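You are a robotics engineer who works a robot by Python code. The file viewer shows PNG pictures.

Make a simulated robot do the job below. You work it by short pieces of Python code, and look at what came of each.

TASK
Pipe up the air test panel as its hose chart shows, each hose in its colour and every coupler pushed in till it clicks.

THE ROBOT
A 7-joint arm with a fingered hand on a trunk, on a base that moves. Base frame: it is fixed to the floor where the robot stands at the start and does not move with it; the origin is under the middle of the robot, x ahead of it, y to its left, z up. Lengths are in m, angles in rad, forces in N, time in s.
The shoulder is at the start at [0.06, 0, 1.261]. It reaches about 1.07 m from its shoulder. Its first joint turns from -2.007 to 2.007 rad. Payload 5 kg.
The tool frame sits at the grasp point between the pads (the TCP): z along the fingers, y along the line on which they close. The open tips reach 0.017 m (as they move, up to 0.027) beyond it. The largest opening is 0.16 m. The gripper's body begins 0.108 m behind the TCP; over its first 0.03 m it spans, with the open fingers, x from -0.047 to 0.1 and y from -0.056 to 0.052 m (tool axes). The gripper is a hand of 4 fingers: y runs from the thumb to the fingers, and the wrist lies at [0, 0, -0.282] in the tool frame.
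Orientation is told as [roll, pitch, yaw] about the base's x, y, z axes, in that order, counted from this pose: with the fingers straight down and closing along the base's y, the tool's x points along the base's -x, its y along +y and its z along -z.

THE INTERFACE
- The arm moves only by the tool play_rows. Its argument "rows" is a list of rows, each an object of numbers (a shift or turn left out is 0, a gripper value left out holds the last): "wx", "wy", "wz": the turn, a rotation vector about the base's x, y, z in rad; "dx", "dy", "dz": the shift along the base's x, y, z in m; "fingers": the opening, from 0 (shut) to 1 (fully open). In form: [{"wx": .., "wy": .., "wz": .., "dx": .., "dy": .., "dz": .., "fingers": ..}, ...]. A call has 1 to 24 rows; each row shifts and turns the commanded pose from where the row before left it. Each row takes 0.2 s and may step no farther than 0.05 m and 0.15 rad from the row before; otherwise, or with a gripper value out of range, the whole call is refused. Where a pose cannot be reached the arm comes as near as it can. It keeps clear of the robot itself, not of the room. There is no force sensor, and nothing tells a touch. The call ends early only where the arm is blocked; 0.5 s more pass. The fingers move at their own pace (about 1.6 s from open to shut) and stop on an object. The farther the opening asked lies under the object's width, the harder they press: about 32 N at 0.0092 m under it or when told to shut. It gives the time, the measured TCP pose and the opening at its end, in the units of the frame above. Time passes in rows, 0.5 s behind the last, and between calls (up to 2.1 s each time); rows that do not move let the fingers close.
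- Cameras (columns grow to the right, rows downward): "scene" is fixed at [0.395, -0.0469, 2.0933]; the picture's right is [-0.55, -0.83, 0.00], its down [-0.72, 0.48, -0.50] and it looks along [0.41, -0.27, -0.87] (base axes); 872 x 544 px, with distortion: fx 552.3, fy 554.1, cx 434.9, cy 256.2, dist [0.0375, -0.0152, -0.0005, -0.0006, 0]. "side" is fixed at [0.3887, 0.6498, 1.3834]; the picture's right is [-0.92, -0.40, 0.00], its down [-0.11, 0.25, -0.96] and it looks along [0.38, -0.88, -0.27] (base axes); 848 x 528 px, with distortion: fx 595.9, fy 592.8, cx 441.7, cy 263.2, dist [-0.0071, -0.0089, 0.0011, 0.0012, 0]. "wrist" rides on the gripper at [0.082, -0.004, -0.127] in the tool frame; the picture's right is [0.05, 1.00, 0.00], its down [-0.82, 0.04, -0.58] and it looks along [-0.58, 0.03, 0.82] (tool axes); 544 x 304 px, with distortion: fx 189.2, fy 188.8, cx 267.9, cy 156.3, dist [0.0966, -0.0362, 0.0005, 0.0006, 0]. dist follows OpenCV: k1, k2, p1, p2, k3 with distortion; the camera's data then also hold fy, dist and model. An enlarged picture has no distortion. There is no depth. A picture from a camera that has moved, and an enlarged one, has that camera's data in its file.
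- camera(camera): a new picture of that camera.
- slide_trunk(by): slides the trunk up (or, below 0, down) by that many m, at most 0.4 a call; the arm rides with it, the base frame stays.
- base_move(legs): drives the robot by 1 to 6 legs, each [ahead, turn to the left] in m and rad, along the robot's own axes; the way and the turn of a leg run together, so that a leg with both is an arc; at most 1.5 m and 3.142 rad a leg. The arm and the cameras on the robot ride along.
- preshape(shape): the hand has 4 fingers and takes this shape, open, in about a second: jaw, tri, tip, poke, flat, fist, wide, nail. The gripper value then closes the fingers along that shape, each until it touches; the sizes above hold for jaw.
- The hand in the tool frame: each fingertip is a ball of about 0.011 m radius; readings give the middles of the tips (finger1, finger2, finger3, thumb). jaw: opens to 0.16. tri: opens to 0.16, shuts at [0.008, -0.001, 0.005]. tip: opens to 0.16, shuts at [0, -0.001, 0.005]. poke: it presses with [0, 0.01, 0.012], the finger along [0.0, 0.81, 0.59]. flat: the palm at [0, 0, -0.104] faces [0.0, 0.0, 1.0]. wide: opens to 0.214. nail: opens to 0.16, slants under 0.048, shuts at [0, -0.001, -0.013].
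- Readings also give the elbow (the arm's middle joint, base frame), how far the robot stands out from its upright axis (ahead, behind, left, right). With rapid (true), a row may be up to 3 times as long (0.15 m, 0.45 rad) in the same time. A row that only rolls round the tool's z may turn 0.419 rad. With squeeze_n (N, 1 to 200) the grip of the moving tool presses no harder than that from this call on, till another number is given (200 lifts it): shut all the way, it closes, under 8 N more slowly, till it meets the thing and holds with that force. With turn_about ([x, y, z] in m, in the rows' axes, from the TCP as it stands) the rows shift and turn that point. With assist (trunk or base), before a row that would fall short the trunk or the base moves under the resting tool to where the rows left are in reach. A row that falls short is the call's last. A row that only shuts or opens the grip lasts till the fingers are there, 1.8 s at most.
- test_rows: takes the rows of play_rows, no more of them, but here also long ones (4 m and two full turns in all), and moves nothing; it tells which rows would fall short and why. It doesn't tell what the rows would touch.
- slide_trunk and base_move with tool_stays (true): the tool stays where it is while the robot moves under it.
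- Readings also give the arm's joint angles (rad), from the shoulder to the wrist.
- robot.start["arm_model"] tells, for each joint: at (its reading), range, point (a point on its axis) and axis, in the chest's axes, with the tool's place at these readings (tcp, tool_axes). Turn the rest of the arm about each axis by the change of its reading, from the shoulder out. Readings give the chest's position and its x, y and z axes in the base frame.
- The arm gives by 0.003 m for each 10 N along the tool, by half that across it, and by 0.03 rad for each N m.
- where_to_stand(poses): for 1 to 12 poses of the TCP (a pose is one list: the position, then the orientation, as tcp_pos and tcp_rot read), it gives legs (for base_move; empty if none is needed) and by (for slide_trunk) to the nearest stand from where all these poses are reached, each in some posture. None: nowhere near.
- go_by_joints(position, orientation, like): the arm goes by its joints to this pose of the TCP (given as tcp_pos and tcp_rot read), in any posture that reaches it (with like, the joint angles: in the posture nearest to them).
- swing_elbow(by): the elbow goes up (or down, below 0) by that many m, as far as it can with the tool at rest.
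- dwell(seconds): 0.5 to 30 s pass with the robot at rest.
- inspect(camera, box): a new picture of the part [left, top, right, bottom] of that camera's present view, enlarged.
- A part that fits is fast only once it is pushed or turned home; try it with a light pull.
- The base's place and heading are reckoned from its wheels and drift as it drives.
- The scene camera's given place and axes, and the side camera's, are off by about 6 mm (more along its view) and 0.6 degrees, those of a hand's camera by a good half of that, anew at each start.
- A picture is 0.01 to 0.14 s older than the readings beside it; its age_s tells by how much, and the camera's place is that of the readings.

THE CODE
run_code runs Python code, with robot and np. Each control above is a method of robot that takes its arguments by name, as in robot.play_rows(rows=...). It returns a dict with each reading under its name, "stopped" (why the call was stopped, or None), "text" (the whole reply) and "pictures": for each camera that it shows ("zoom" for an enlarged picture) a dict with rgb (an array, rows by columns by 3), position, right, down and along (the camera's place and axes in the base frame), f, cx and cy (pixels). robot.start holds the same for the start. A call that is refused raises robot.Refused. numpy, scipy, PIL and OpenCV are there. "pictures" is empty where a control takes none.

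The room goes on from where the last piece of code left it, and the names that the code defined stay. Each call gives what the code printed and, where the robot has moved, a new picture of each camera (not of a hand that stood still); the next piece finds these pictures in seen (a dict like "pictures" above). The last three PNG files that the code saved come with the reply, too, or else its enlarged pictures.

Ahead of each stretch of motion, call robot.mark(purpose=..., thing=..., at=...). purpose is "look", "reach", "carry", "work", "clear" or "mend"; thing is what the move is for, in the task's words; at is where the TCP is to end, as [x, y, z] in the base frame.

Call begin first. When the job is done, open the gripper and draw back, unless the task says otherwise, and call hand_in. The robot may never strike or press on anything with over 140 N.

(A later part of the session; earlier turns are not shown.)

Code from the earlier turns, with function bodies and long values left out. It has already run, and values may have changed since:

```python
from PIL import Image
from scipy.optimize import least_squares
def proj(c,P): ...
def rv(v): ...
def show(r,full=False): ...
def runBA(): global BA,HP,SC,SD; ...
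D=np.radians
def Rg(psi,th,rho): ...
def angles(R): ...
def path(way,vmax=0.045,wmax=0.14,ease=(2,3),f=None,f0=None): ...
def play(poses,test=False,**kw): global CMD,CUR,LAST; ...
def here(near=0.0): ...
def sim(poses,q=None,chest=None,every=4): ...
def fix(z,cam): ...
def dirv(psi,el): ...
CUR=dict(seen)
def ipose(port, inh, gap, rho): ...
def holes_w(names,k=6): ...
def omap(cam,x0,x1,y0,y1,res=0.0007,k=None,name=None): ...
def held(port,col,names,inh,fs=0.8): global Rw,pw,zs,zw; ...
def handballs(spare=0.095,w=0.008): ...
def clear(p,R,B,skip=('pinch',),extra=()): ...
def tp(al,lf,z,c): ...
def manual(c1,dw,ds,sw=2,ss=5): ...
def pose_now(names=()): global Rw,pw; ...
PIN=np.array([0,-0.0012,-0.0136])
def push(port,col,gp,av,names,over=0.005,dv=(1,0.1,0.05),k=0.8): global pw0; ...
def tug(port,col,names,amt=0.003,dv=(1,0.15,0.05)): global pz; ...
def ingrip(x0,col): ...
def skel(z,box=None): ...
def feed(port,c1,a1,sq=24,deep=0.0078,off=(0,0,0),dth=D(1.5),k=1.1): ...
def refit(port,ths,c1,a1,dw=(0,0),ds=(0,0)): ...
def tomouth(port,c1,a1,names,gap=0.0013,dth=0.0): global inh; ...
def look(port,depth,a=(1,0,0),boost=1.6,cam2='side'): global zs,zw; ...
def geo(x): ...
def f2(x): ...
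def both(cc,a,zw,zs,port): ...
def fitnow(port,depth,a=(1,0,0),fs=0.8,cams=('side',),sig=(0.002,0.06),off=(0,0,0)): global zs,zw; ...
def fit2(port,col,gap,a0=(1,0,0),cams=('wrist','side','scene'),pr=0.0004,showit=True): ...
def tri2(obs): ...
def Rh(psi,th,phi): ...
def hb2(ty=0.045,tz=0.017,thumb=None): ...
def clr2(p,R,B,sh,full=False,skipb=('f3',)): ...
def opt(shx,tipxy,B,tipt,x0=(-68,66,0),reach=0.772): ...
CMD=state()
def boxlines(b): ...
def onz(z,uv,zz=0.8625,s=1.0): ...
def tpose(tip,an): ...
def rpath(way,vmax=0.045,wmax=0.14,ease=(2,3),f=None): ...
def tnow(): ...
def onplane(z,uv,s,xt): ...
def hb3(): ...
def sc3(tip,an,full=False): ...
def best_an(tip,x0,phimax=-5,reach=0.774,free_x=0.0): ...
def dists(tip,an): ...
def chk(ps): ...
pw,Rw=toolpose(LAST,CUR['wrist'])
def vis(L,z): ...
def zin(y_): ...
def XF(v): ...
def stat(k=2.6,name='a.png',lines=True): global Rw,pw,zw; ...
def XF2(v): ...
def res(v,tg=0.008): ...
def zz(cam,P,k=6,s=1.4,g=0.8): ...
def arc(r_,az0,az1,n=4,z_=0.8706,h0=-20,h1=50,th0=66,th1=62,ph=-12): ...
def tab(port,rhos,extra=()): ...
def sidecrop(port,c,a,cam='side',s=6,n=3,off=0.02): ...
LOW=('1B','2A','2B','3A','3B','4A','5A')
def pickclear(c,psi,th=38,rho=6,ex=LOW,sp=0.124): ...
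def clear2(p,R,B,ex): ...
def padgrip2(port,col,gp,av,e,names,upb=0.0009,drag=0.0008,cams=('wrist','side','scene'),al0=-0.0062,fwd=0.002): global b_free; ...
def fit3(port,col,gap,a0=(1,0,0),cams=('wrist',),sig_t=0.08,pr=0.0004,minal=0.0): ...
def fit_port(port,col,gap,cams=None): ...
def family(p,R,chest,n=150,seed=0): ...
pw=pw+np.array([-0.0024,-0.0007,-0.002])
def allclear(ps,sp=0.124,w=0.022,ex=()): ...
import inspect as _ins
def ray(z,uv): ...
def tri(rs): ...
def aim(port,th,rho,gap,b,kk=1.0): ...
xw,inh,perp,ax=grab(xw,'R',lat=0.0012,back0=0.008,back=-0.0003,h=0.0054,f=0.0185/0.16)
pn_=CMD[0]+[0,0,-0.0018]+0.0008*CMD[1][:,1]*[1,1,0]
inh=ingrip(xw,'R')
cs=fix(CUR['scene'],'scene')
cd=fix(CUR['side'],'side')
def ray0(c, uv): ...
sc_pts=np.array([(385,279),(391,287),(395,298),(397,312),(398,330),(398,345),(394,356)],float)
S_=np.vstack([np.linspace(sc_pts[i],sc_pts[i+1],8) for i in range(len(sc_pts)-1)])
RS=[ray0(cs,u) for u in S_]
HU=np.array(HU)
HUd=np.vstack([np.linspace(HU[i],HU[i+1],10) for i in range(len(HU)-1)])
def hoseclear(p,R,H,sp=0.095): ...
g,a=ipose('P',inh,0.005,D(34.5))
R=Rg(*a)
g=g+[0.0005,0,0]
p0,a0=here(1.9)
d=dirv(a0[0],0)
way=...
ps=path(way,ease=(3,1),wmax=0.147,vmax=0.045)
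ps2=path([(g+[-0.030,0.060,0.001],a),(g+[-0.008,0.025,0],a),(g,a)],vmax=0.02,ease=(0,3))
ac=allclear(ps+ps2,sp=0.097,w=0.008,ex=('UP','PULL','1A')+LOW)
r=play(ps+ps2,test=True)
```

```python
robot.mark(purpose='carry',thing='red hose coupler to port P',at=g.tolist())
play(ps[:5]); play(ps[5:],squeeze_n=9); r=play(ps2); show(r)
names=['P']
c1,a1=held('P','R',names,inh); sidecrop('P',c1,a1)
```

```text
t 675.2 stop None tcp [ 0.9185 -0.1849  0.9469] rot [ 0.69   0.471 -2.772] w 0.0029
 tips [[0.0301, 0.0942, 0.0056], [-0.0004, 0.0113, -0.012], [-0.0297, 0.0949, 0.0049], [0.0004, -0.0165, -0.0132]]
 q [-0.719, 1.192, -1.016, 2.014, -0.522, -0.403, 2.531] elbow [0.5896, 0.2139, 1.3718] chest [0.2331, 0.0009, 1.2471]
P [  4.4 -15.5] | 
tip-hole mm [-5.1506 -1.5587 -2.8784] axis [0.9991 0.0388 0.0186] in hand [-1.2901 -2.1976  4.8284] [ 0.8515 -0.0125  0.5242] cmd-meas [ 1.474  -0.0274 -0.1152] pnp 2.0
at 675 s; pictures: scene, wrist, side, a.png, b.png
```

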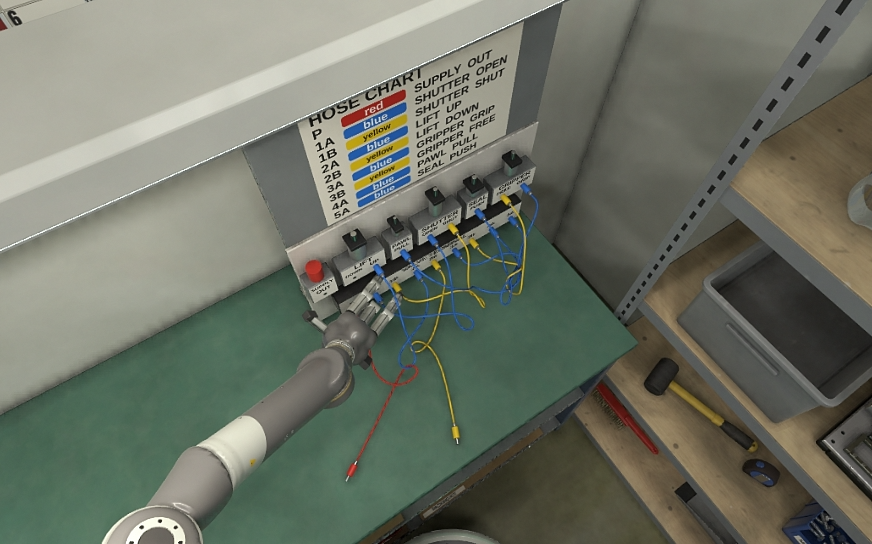

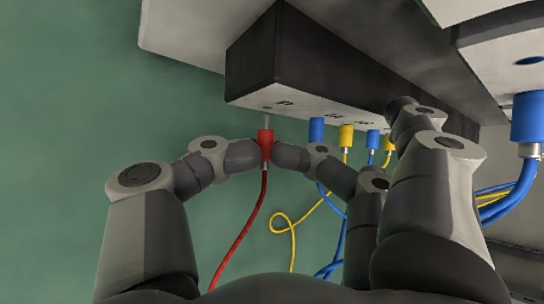

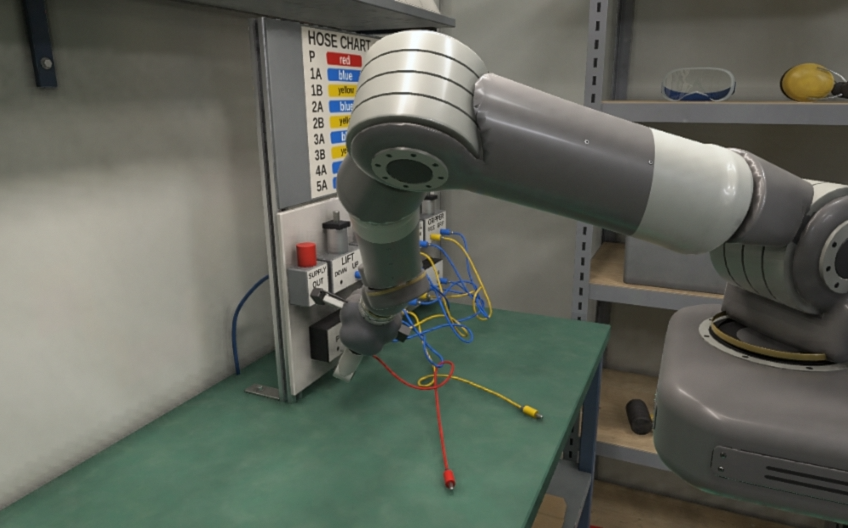

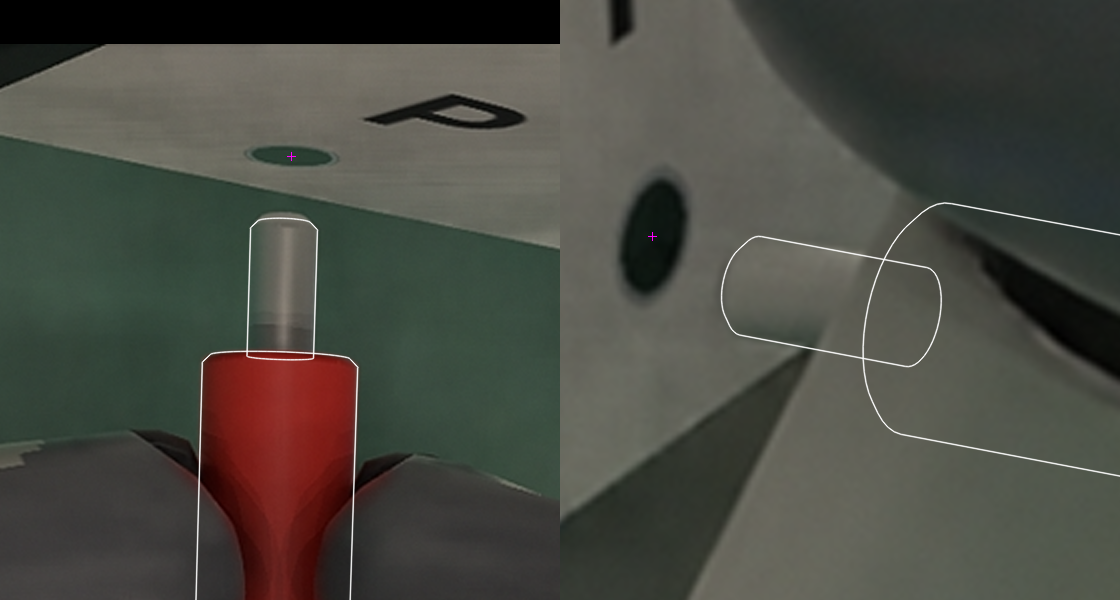

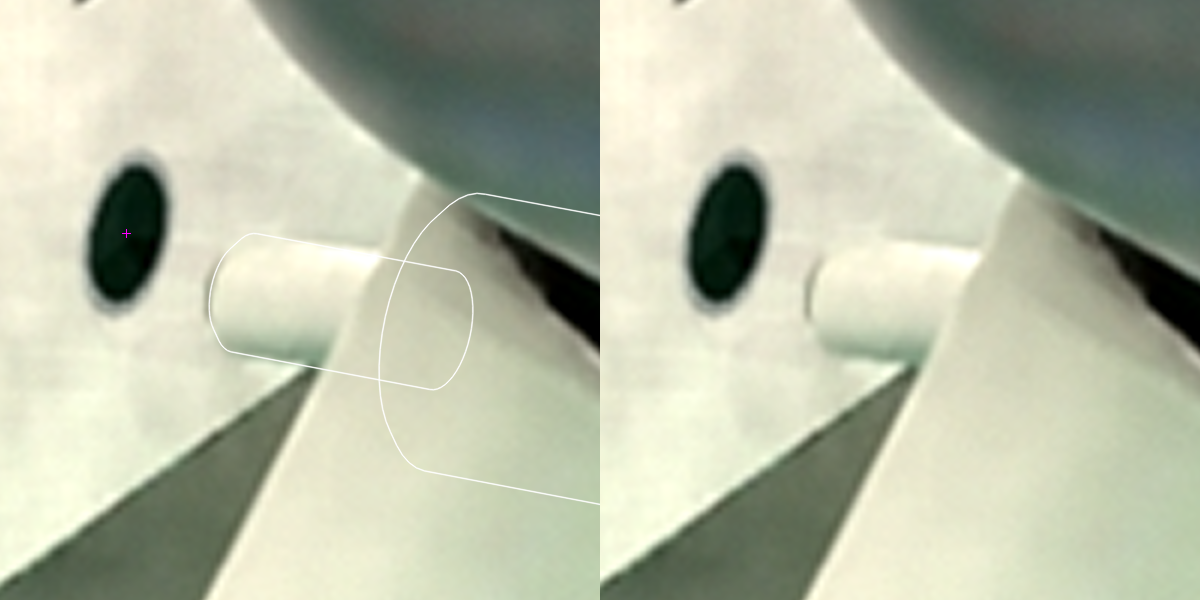

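```python
tip=c1+a1*0.024
th=D(33.5);av=Rw@np.array([np.cos(th),-0.012,np.sin(th)]);av/=np.linalg.norm(av);print(av)
c2=tip-av*0.024+[0,0.0002,0.0003]
c1,a1=tomouth('P',c2,av,names,gap=0.0018,dth=D(0.5)); sidecrop('P',c1,a1)
```

```text
[ 0.9998  0.0198 -0.0082]
clear (np.float64(0.008882029740109943), 'f1', 'lift')
t 676.0 stop None tcp [ 0.9217 -0.1841  0.9475] rot [ 0.698  0.475 -2.768] w 0.0029
 tips [[0.0301, 0.0942, 0.0056], [-0.0004, 0.0113, -0.012], [-0.0297, 0.0949, 0.0049], [0.0004, -0.0165, -0.0132]]
 q [-0.724, 1.196, -1.019, 2.011, -0.513, -0.4, 2.529] elbow [0.5896, 0.2191, 1.3678] chest [0.2332, 0.0006, 1.2471]
[ 0.8343 33.8419 34.4972]
P [ -2.1 -13.7] | 
cmd-meas [1.6002 1.3448 0.779 ]
tip-hole mm [-1.9276 -1.5841 -0.9162] axis [ 0.9998  0.02   -0.002 ]
at 676 s; pictures: scene, wrist, side, a.png, b.png
```

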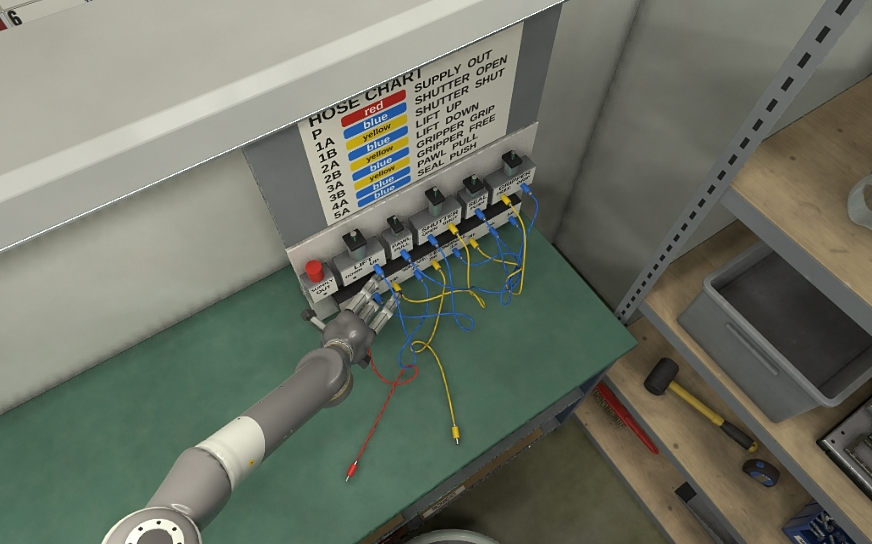

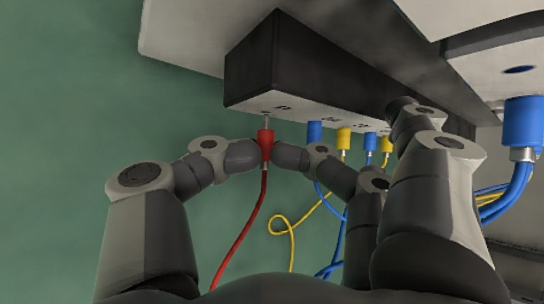

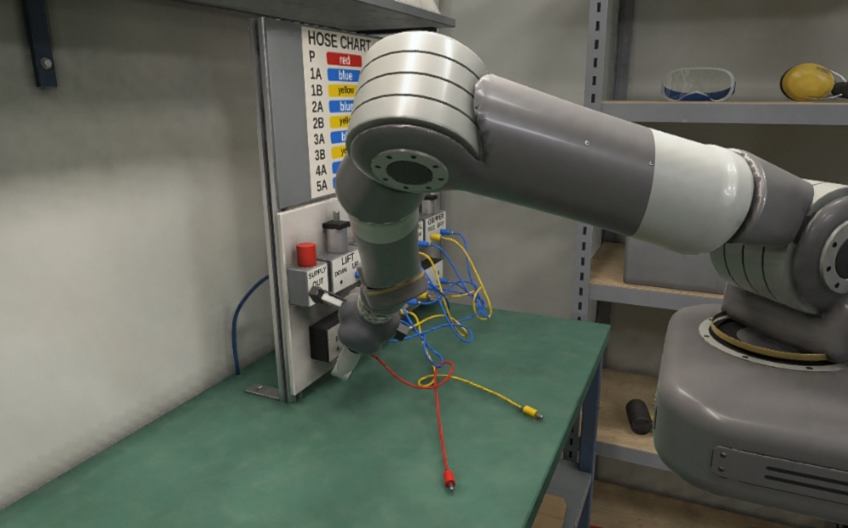

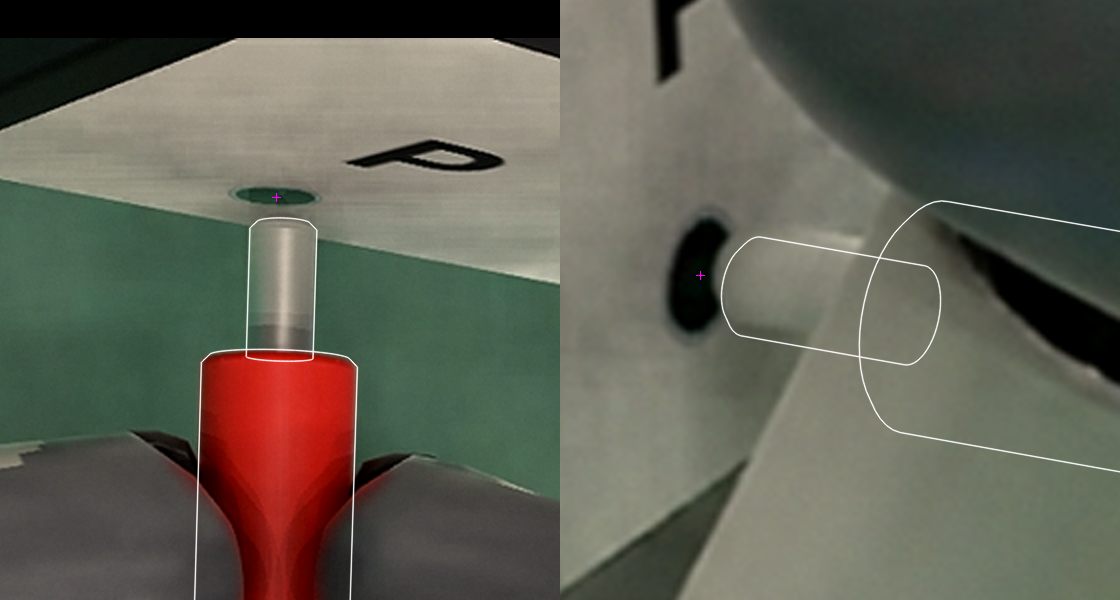

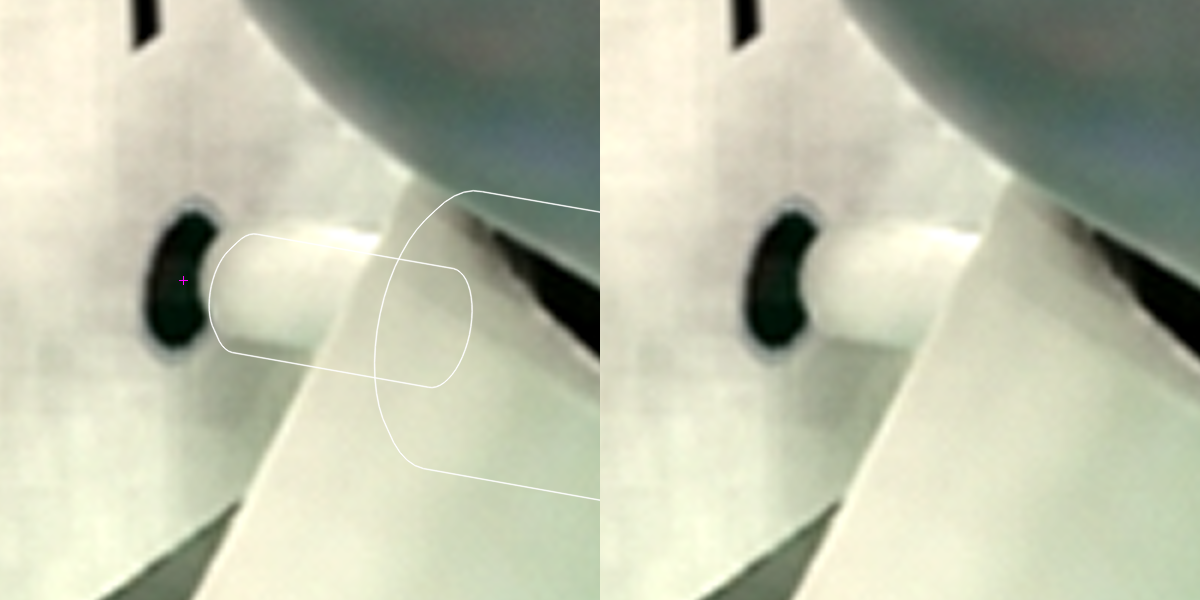

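```python
c2=manual(c1,(1,1),(-3,-11));print((c2+a1*0.024-HP['P'])*1000)
a2=a1+[0,-0.01,-0.012];a2/=np.linalg.norm(a2);c2=c2+a1*0.024-a2*0.024
feed('P',c2,a2,sq=22,deep=0.007,dth=D(1.5),k=1.0)
pose_now(()); look('P',0.005)
```

```text
shift mm [-0.1531  0.5347  0.9537] resid px [ 0.3102  0.2853 -0.2372  0.1419]
[-2.0807 -1.0494  0.0375]
t 678.0 stop None tcp [ 0.9289 -0.1828  0.9478] rot [ 0.699  0.495 -2.752] w 0.0025
 tips [[0.0299, 0.0952, 0.0051], [-0.0004, 0.0113, -0.012], [-0.0302, 0.0949, 0.0039], [0.0004, -0.0165, -0.0132]]
 q [-0.723, 1.213, -1.025, 2.002, -0.473, -0.433, 2.522] elbow [0.5915, 0.2186, 1.3657] chest [0.2327, 0.0008, 1.2471]
cmd-meas [1.6675 0.3555 0.8158]
in hand [-2.0892 -1.2142  2.1028]
at 678 s; pictures: scene, wrist, side, a.png
```

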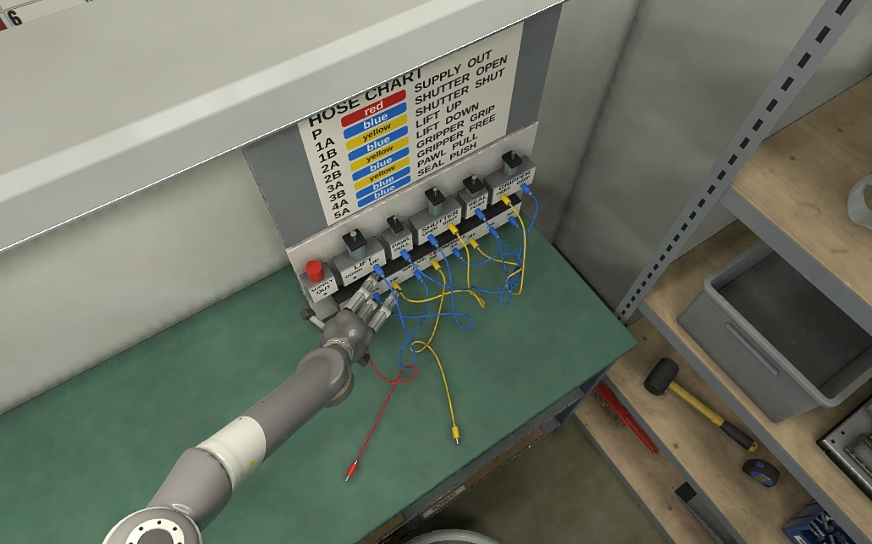

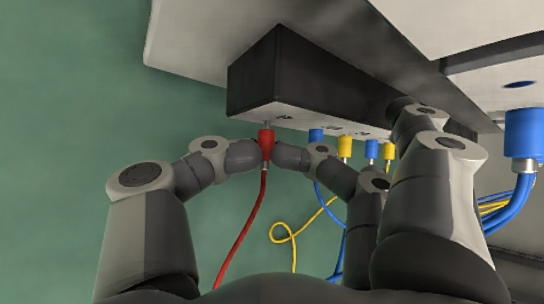

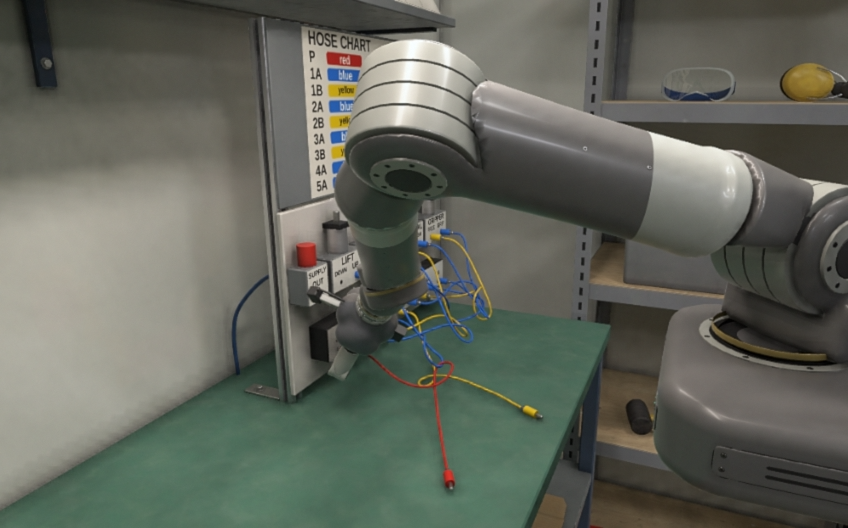

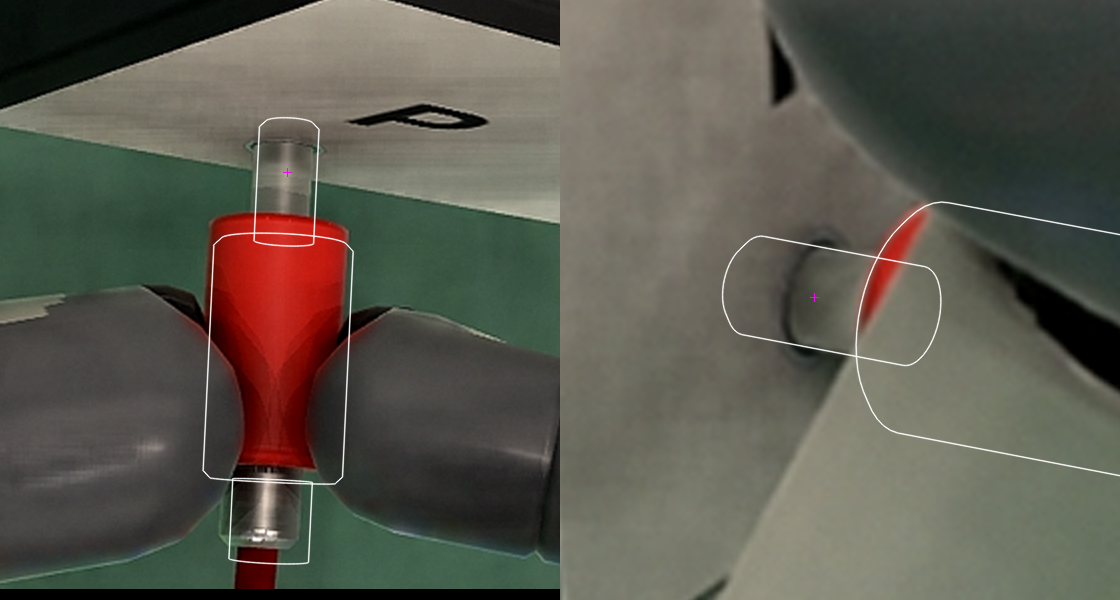

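```python
bb=np.array([0.0025,0.0008,0.001])
p0,a0=here()
def rolled(drho):
    W=rv(np.array([1,0,0])*-drho) if (Rg(0,0,0.1)[:,1][2]>0 and (rv(np.array([-0.1,0,0]))@np.array([0,-1,0]))[2]>0) else rv(np.array([1,0,0])*drho)
    ctr=HP['P']+bb;return ctr+W@(p0-ctr),W@CMD[1]
for dr in (0,-2,-3,-4,-5,-6):
    p,R=rolled(D(dr));print(dr,np.degrees(angles(R)),[(round(float(c[0])*1000,1),c[1],c[2]) for c in (clear(p-bb-[0.0008,0,0],R,handballs(sp),extra=('1A','1B','UP')) for sp in (0.095,0.11,0.124))])
for th in (48,51,54):
  for rho in (32,33,34,35):
    R=Rg(0,D(th),D(rho));g=HP['P']+[-0.007-0.0185,0,-0.0012]-R@PIN
    print(th,rho,[(round(float(c[0])*1000,1),c[1],c[2]) for c in (clear(g+[dx,0,dz],R,handballs(sp),extra=('1A','1B','UP')) for sp,dx,dz in ((0.124,0,0),(0.095,0.008,0.001),(0.124,0.008,0.001)))])
```

```text
0 [ 0.8343 35.3419 34.4972] [(9.4, 'f1', 'term'), (3.7, 'f1', 'lift'), (-2.5, 'f1', 'UP')]
-2 [ 0.8152 35.3764 32.4974] [(6.9, 'f1', 'term'), (5.5, 'f1', 'lift'), (-0.9, 'f1', 'UP')]
-3 [ 0.8064 35.3931 31.4975] [(5.7, 'f1', 'term'), (6.3, 'f1', 'lift'), (-0.5, 'f1', 'UP')]
-4 [ 0.798  35.4094 30.4976] [(4.4, 'f1', 'term'), (7.1, 'f1', 'lift'), (0.2, 'f1', 'UP')]
-5 [ 0.79   35.4254 29.4977] [(3.1, 'f1', 'term'), (8.0, 'f1', 'lift'), (0.9, 'f1', 'UP')]
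-6 [ 0.7823 35.4411 28.4978] [(1.8, 'f1', 'term'), (9.0, 'f1', 'lift'), (1.1, 'f1', 'UP')]
48 32 [(9.3, 'f1', 'UP'), (0.8, 'f1', 'term'), (5.5, 'f1', 'lift')]
48 33 [(8.5, 'f1', 'UP'), (2.1, 'f1', 'term'), (4.4, 'f1', 'lift')]
48 34 [(7.4, 'f1', 'UP'), (3.4, 'f1', 'term'), (3.2, 'f1', 'lift')]
48 35 [(6.5, 'f1', 'lift'), (4.7, 'f1', 'term'), (2.1, 'f1', 'lift')]
51 32 [(9.5, 'f1', 'UP'), (2.2, 'f1', 'term'), (6.2, 'f1', 'lift')]
51 33 [(8.4, 'f1', 'UP'), (3.5, 'f1', 'term'), (5.1, 'f1', 'lift')]
51 34 [(7.4, 'f1', 'UP'), (4.8, 'f1', 'term'), (4.0, 'f1', 'lift')]
51 35 [(6.2, 'f1', 'lift'), (6.1, 'f1', 'term'), (2.6, 'nail1', 'lift')]
54 32 [(9.6, 'f1', 'UP'), (3.6, 'f1', 'term'), (7.0, 'f1', 'lift')]
54 33 [(8.4, 'f1', 'UP'), (4.9, 'f1', 'term'), (5.6, 'nail1', 'lift')]
54 34 [(7.4, 'f1', 'UP'), (6.2, 'f1', 'term'), (3.9, 'nail1', 'lift')]
54 35 [(6.1, 'f1', 'lift'), (7.4, 'f1', 'term'), (2.3, 'nail1', 'lift')]
at 678 s; pictures: none, as the robot has not moved
```

```python
o=0.020/0.16
p1,R1=rolled(D(-3));p1=p1-[0.0008,0,0]
a=np.array([0,D(52),D(33.5)]);g=HP['P']+[-0.007-0.0185,0,-0.0012]-Rg(*a)@PIN+[0.0012,0.0008,0.0015]
ps=[(p1,R1,o)]+path([(p1,angles(R1)),(g,a)],vmax=0.007,wmax=0.10,ease=(1,1),f=o)
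print(allclear([(p-bb,R,f) for p,R,f in ps],ex=('1A','1B','UP')));q=sim(ps)
r=play(ps);show(r)
pose_now(()); FC=('wrist','side')
o_=holes_w(['DOWN']);print(o_)
gp,av,e=fit3('P','R',0.007,(1,0,0),('wrist','side'),pr=0.002)
```

```text
[(0, 'UP'), (1, 'UP'), (3, 'UP'), (6, 'UP'), (7, 'UP')]
0 [-0.68  1.17 -1.    2.   -0.51 -0.46  2.53] 0.0 elbow [0.6  0.2  1.38] wrist [ 0.77 -0.06  1.14]
4 [-0.73  1.44 -1.06  2.09  0.11 -0.96  2.48] 0.0 elbow [0.6  0.23 1.28] wrist [ 0.71 -0.09  1.08]
t 679.4 stop None tcp [ 0.9342 -0.1906  0.9377] rot [ 0.821  0.717 -2.534] w 0.0214
 tips [[0.0308, 0.1243, -0.0138], [0.0, 0.0211, -0.0121], [-0.029, 0.1219, -0.0126], [0.0003, -0.0225, -0.0135]]
 q [-0.73, 1.442, -1.059, 2.089, 0.11, -0.949, 2.48] elbow [0.6035, 0.2321, 1.2783] chest [0.2327, 0.0004, 1.2479]
cmd-meas [ 0.1747  1.7161 -0.0064]
DOWN [ -5.3 -18. ] | 
{'DOWN': array([ 1.3245, -0.7195])}
gap 4.7 yaw -0.1 pitch 4.6 inplane 3.8| pinch-axis up 1.2 y 2.6 along -6.9| pinch-hole [-23.7123  -1.474    0.2805] nuis [ 0.1069 -0.0032  1.5866  0.4346] [410, 144]
at 680 s; pictures: scene, wrist, side, a.png
```

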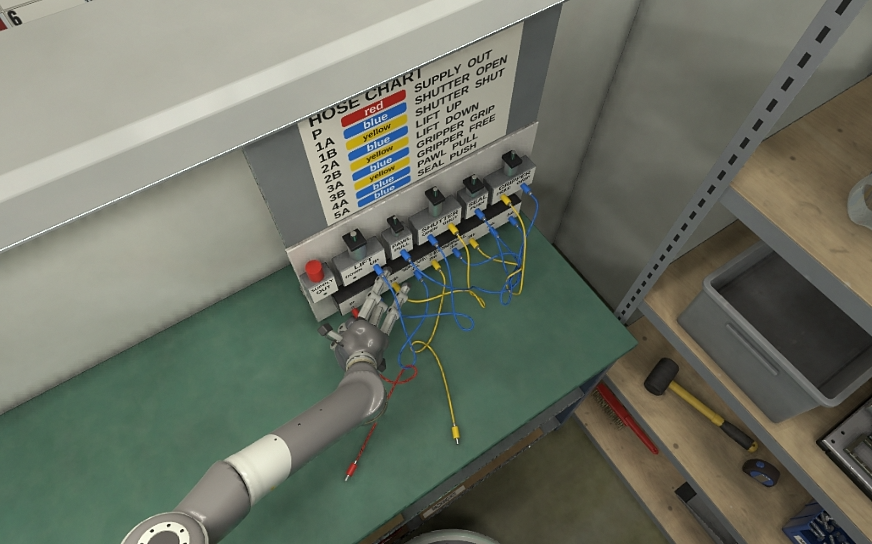

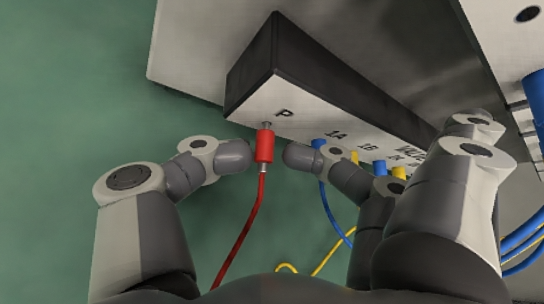

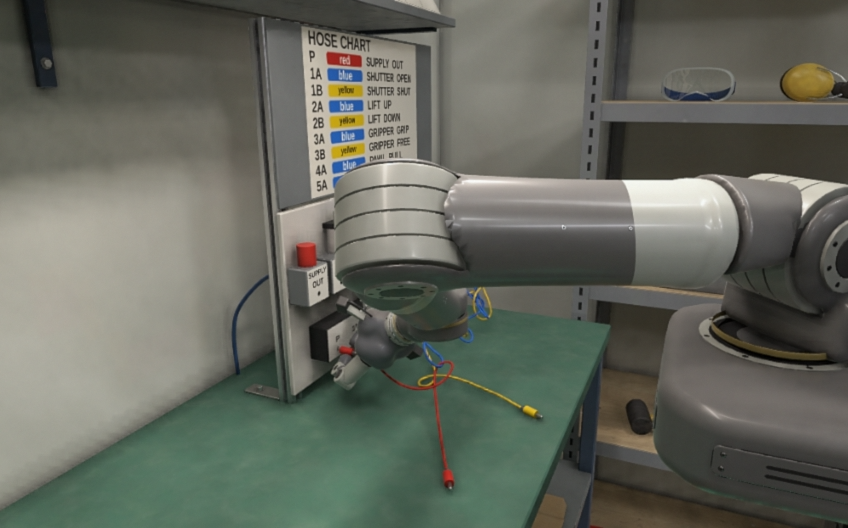

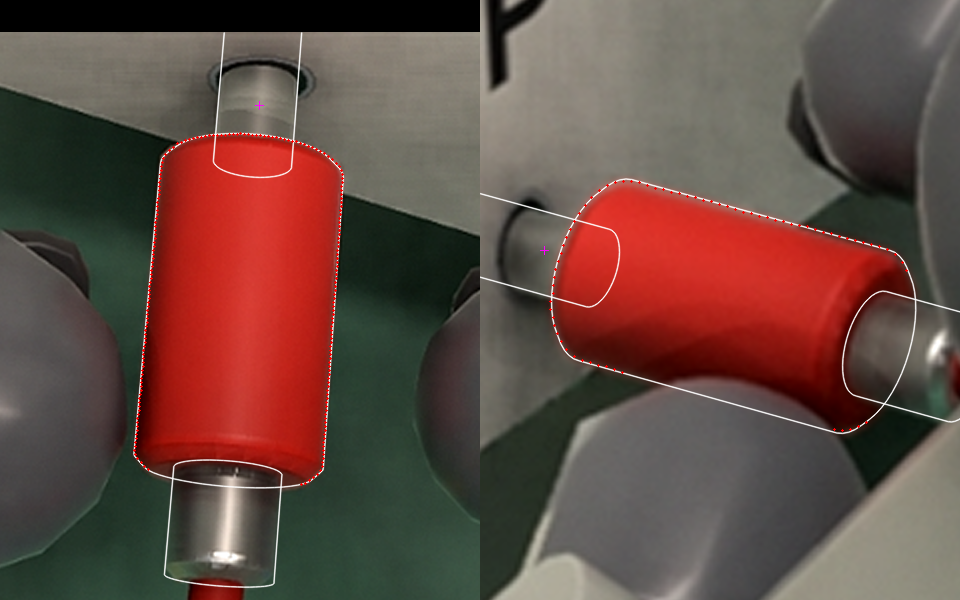

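```python
src=_ins.getsource(fit3)
src=src.replace('def fit3(','def fit4(').replace("x[3:]/pr","x[3:]/np.repeat([0.004 if k=='wrist' else 0.00025 for k in cams],2)")
src=src.replace("    cc,a=geo(x);mid=","    global NU\n    NU=x[3:5].copy();DW=-(x[3]*V[0]['right']+x[4]*V[0]['down']);globals()['DW']=DW\n    cc,a=geo(x);mid=")
exec(src)
def fitS(port,col,gap,cams=('wrist','side'),a0=(1,0,0),sig_t=0.08):
    """fit with the fixed cameras as the reference; corrects pw"""
    global pw
    gp,av,e=fit4(port,col,gap,a0,cams,sig_t=sig_t);pw=pw+DW
    gp,av,e=fit4(port,col,gp,av if False else a0,cams,sig_t=sig_t);pw=pw+DW
    print('cmd-meas',(CMD[0]-pw)*1000);return gp,av,e
pose_now(()); pw=pw+[-0.002,0,0]
gp,av,e=fitS('P','R',0.0065,('wrist','side','scene'))
```

```text
cmd-meas [0.221  1.7593 0.0468]
gap 6.6 yaw -0.3 pitch 4.6 inplane 3.6| pinch-axis up 1.2 y 2.8 along -7.0| pinch-hole [-25.759   -1.5178   0.2271] nuis [ 0.2672  0.0937 -0.0306 -0.0416 -0.0622  0.1177] [409, 149, 96]
gap 6.6 yaw -0.3 pitch 4.7 inplane 3.7| pinch-axis up 1.2 y 2.5 along -7.0| pinch-hole [-25.6758  -1.2837   0.0913] nuis [-0.0102  0.0195 -0.0154 -0.0505 -0.0315  0.0858] [410, 150, 97]
cmd-meas [2.1188 1.5299 0.1725]
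at 680 s; pictures: a.png
```

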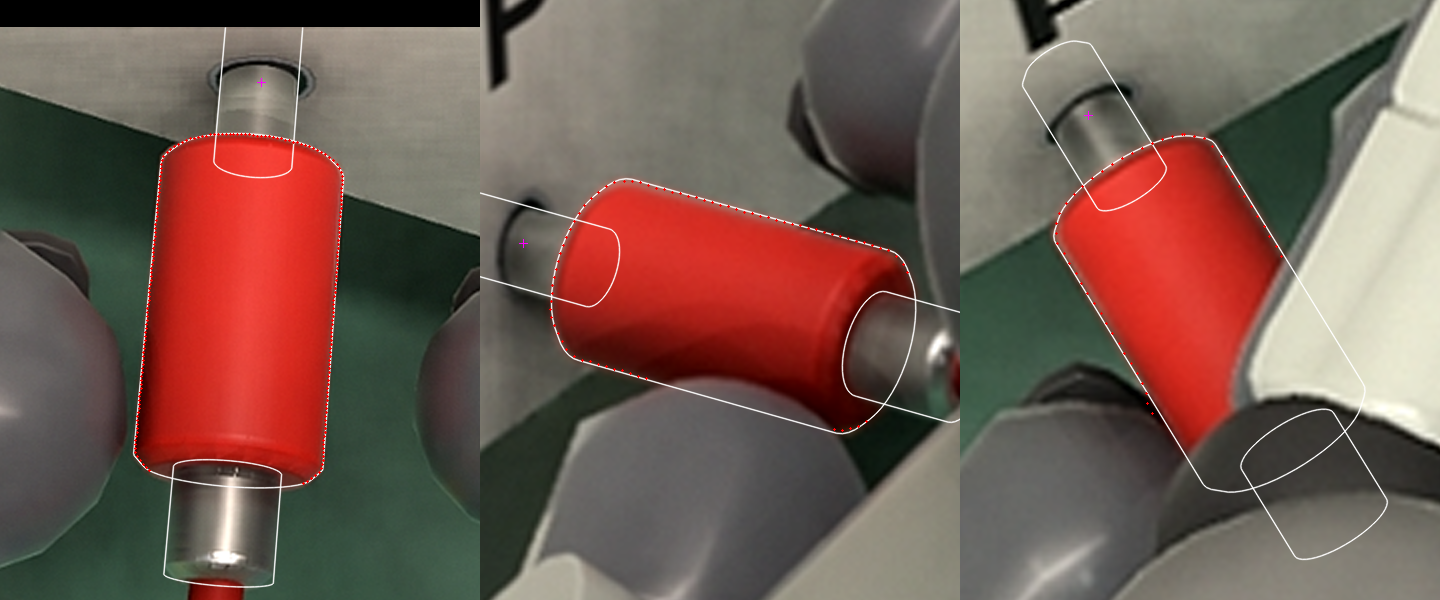

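```python
fit_port_old=fit_port
def fit_port(port,col,gap,cams=None):
    global pw
    pw=pw+[-0.002,0,0]
    return fitS(port,col,gap,cams or FC)
FC=('wrist','side','scene');names=()
gp,av,e=padgrip2('P','R',gp,av,e,names,upb=0.0005,drag=0.0005,cams=FC)
```

```text
t 681.6 stop None tcp [ 0.9345 -0.1892  0.9364] rot [ 0.818  0.715 -2.539] w 0.0087
 tips [[0.0297, 0.1046, 0.0002], [0.0, 0.0142, -0.0135], [-0.0302, 0.1058, -0.001], [0.0, -0.0158, -0.0164]]
 q [-0.73, 1.44, -1.056, 2.084, 0.106, -0.939, 2.477] elbow [0.6035, 0.2321, 1.2783] chest [0.2327, 0.0002, 1.2478]
cmd-meas [2.2543 2.0061 1.313 ]
gap 6.7 yaw -0.0 pitch 0.8 inplane 0.6| pinch-axis up 0.4 y -0.1 along -8.1| pinch-hole [-26.7861   0.2981  -0.1242] nuis [ 0.3808  0.8609  0.0234 -0.1098  0.0075 -0.0055] [221, 88, 75]
gap 6.6 yaw 0.2 pitch 1.1 inplane 1.0| pinch-axis up 0.8 y -0.5 along -7.4| pinch-hole [-25.9693   0.7647  -0.1621] nuis [-0.0089 -0.0013  0.053  -0.1227  0.0277 -0.0449] [222, 84, 72]
cmd-meas [3.4385 1.5471 1.3459]
at 682 s; pictures: scene, wrist, side, a.png
```

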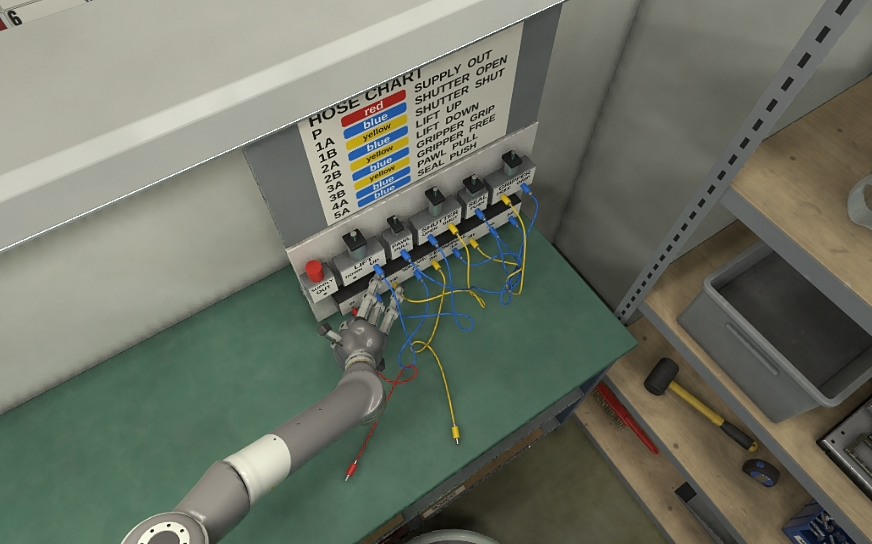

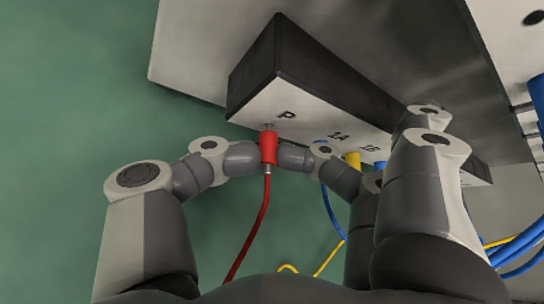

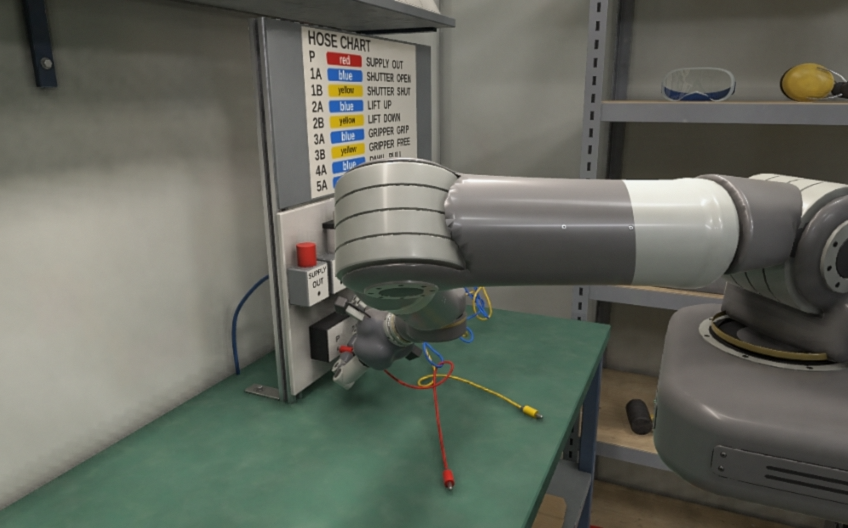

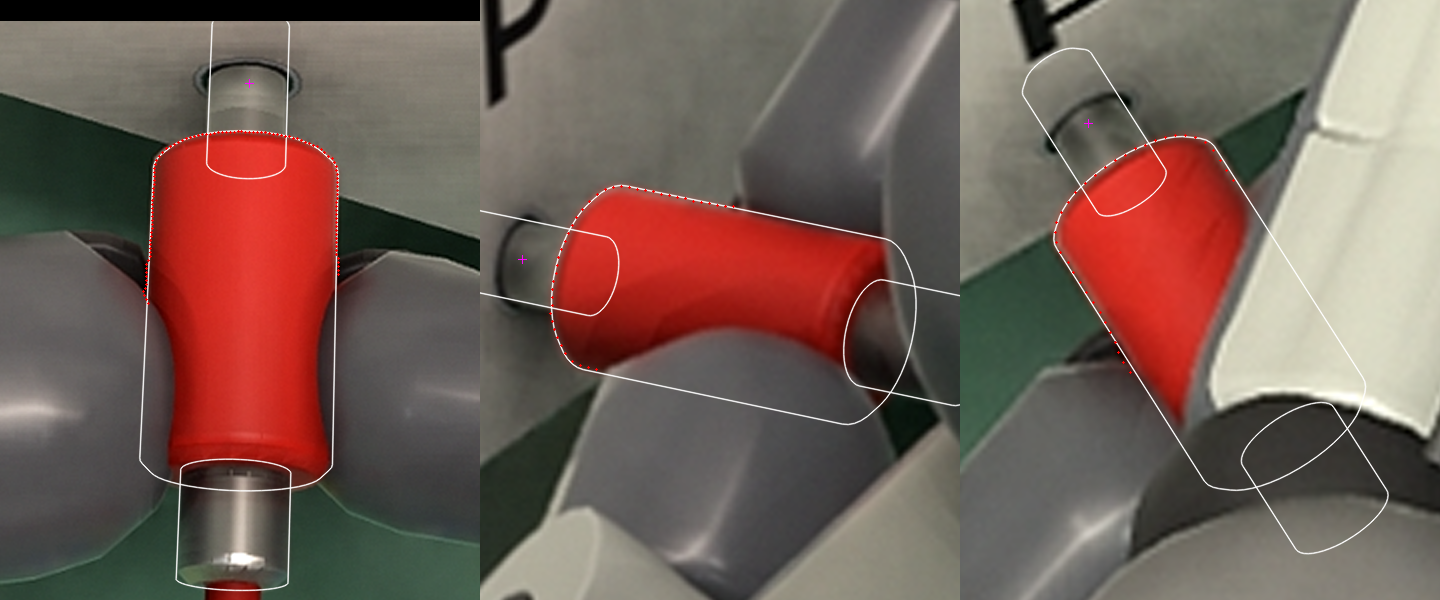

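```python
gp,av,e=push('P','R',gp,av,names,over=0.008,dv=(1,0.08,0.02),k=0.6)
```

```text
t 682.8 stop None tcp [ 0.9429 -0.1875  0.9369] rot [ 0.815  0.714 -2.541] w 0.0088
 tips [[0.03, 0.1017, 0.0016], [0.0, 0.0142, -0.0135], [-0.0308, 0.0949, 0.0054], [0.0, -0.0158, -0.0164]]
 q [-0.73, 1.445, -1.066, 2.059, 0.08, -0.911, 2.491] elbow [0.6036, 0.2315, 1.2758] chest [0.2323, 0.0002, 1.2465]
cmd-meas [7.5943 1.9042 2.8649]
hand moved [ 9.4528  0.7942 -0.9302]
gap -0.7 yaw -0.4 pitch 0.0 inplane -0.2| pinch-axis up -0.1 y -1.8 along -7.2| pinch-hole [-18.4875   1.5738  -1.0571] nuis [-1.2468  0.6218  0.0511 -0.1974 -0.0677  0.04  ] [217, 81, 76]
gap -0.7 yaw -0.5 pitch -0.4 inplane -0.6| pinch-axis up -0.0 y -0.6 along -6.6| pinch-hole [-17.86     0.6746  -0.1976] nuis [-0.027   0.0297  0.0298 -0.1694  0.0052  0.0135] [216, 80, 72]
cmd-meas [8.9375 2.82   1.9834]
at 683 s; pictures: scene, wrist, side, a.png
```

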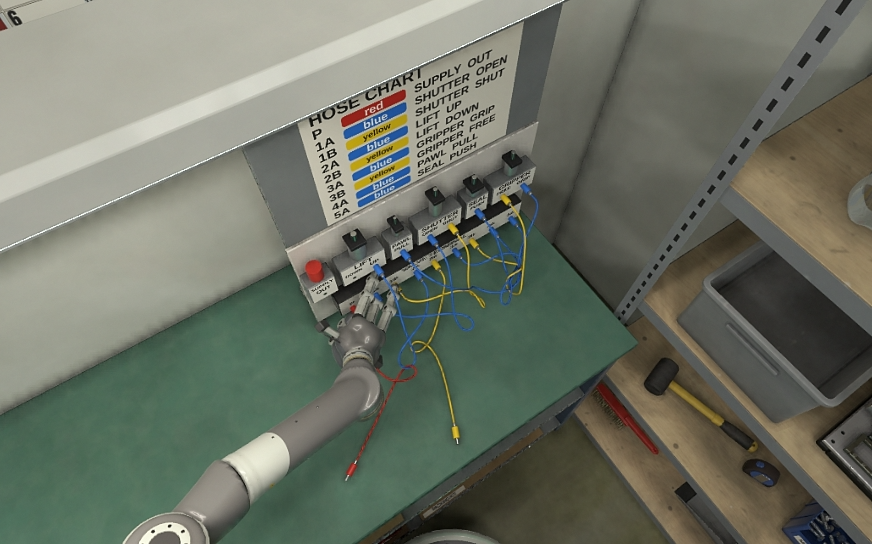

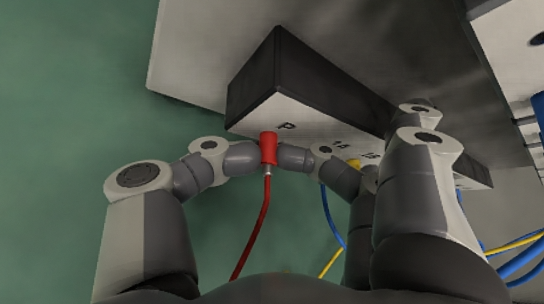

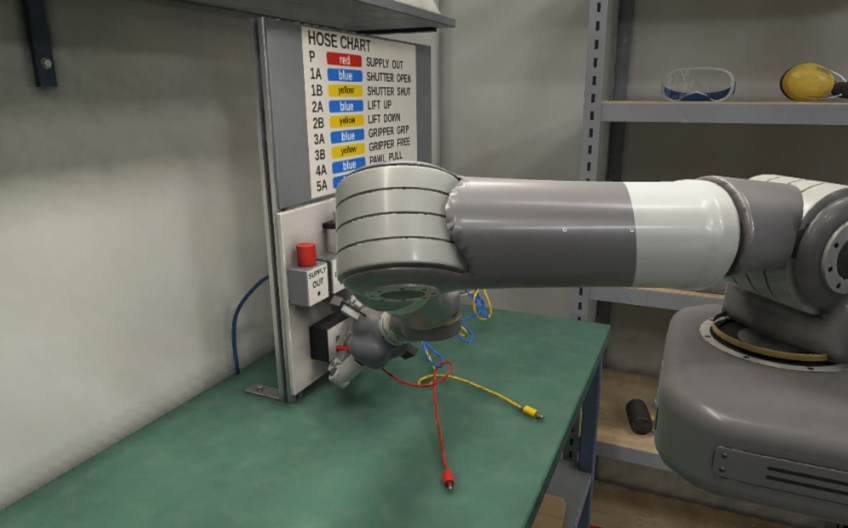

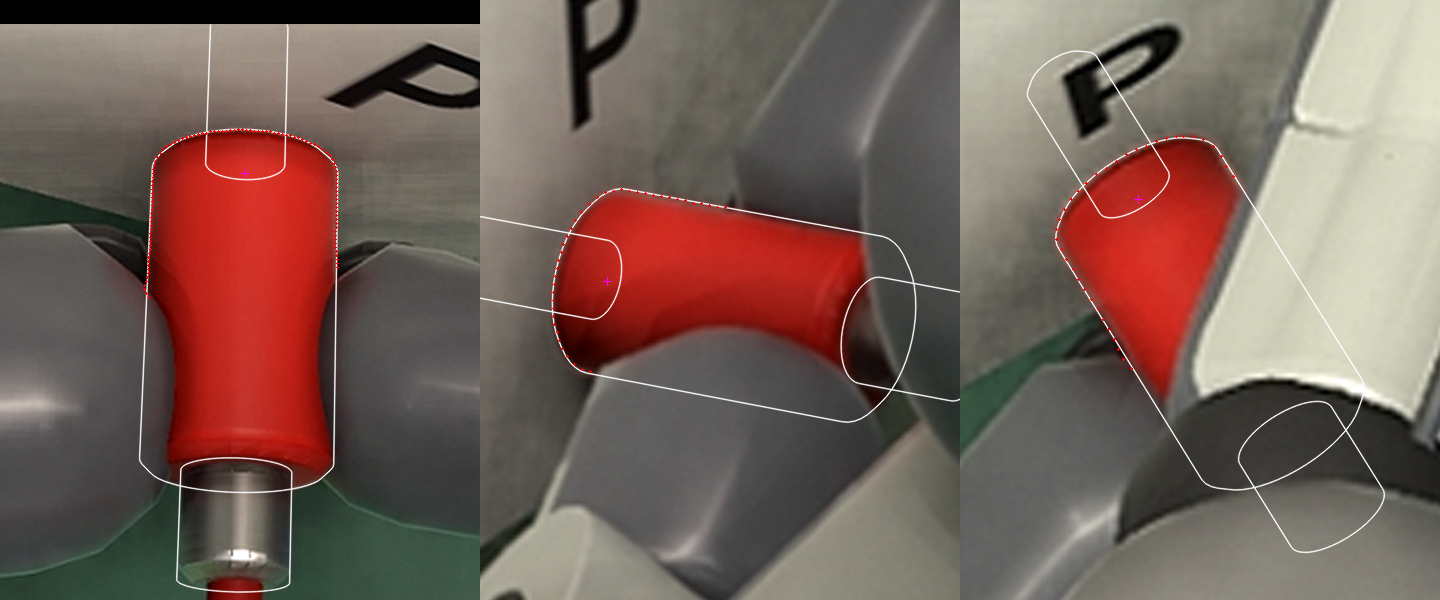

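```python
def fit_port(port,col,gap,cams=None):
    global pw
    pw=pw+[-0.0008,0,0]
    return fitS(port,col,gap,cams or FC)
gp,av,e=tug('P','R',names)
im=omap('side',0.56,0.96,-0.45,0.08,res=0.0006,name='b.png')
im=omap('scene',0.56,0.96,-0.45,0.08,res=0.0006,name='c.png')
```

```text
t 683.7 stop None tcp [ 0.9427 -0.1887  0.9369] rot [ 0.819  0.719 -2.534] w 0.0074
 tips [[0.03, 0.1017, 0.0016], [0.0, 0.0148, -0.0117], [-0.0308, 0.0949, 0.0054], [-0.0007, -0.0158, -0.0152]]
 q [-0.728, 1.442, -1.063, 2.072, 0.099, -0.932, 2.484] elbow [0.6022, 0.233, 1.275] chest [0.2342, -0.0003, 1.2467]
cmd-meas [-5.2346  0.3001  0.0723]
gap -0.7 yaw 0.3 pitch 1.1 inplane 1.1| pinch-axis up -0.6 y -0.4 along -5.2| pinch-hole [-16.5054  -0.0643  -1.1298] nuis [ 0.0557 -1.7965  0.0359 -0.1284 -0.0504  0.0584] [224, 79, 67]
gap -0.7 yaw 0.1 pitch 1.0 inplane 0.9| pinch-axis up -1.2 y -0.4 along -6.9| pinch-hole [-18.2284  -0.352   -1.5533] nuis [ 0.0138  0.0368  0.0363 -0.1252 -0.0078  0.0202] [223, 86, 74]
cmd-meas [-2.7467  0.5698  0.4958]
at 684 s; pictures: scene, wrist, side, a.png, b.png, c.png
```

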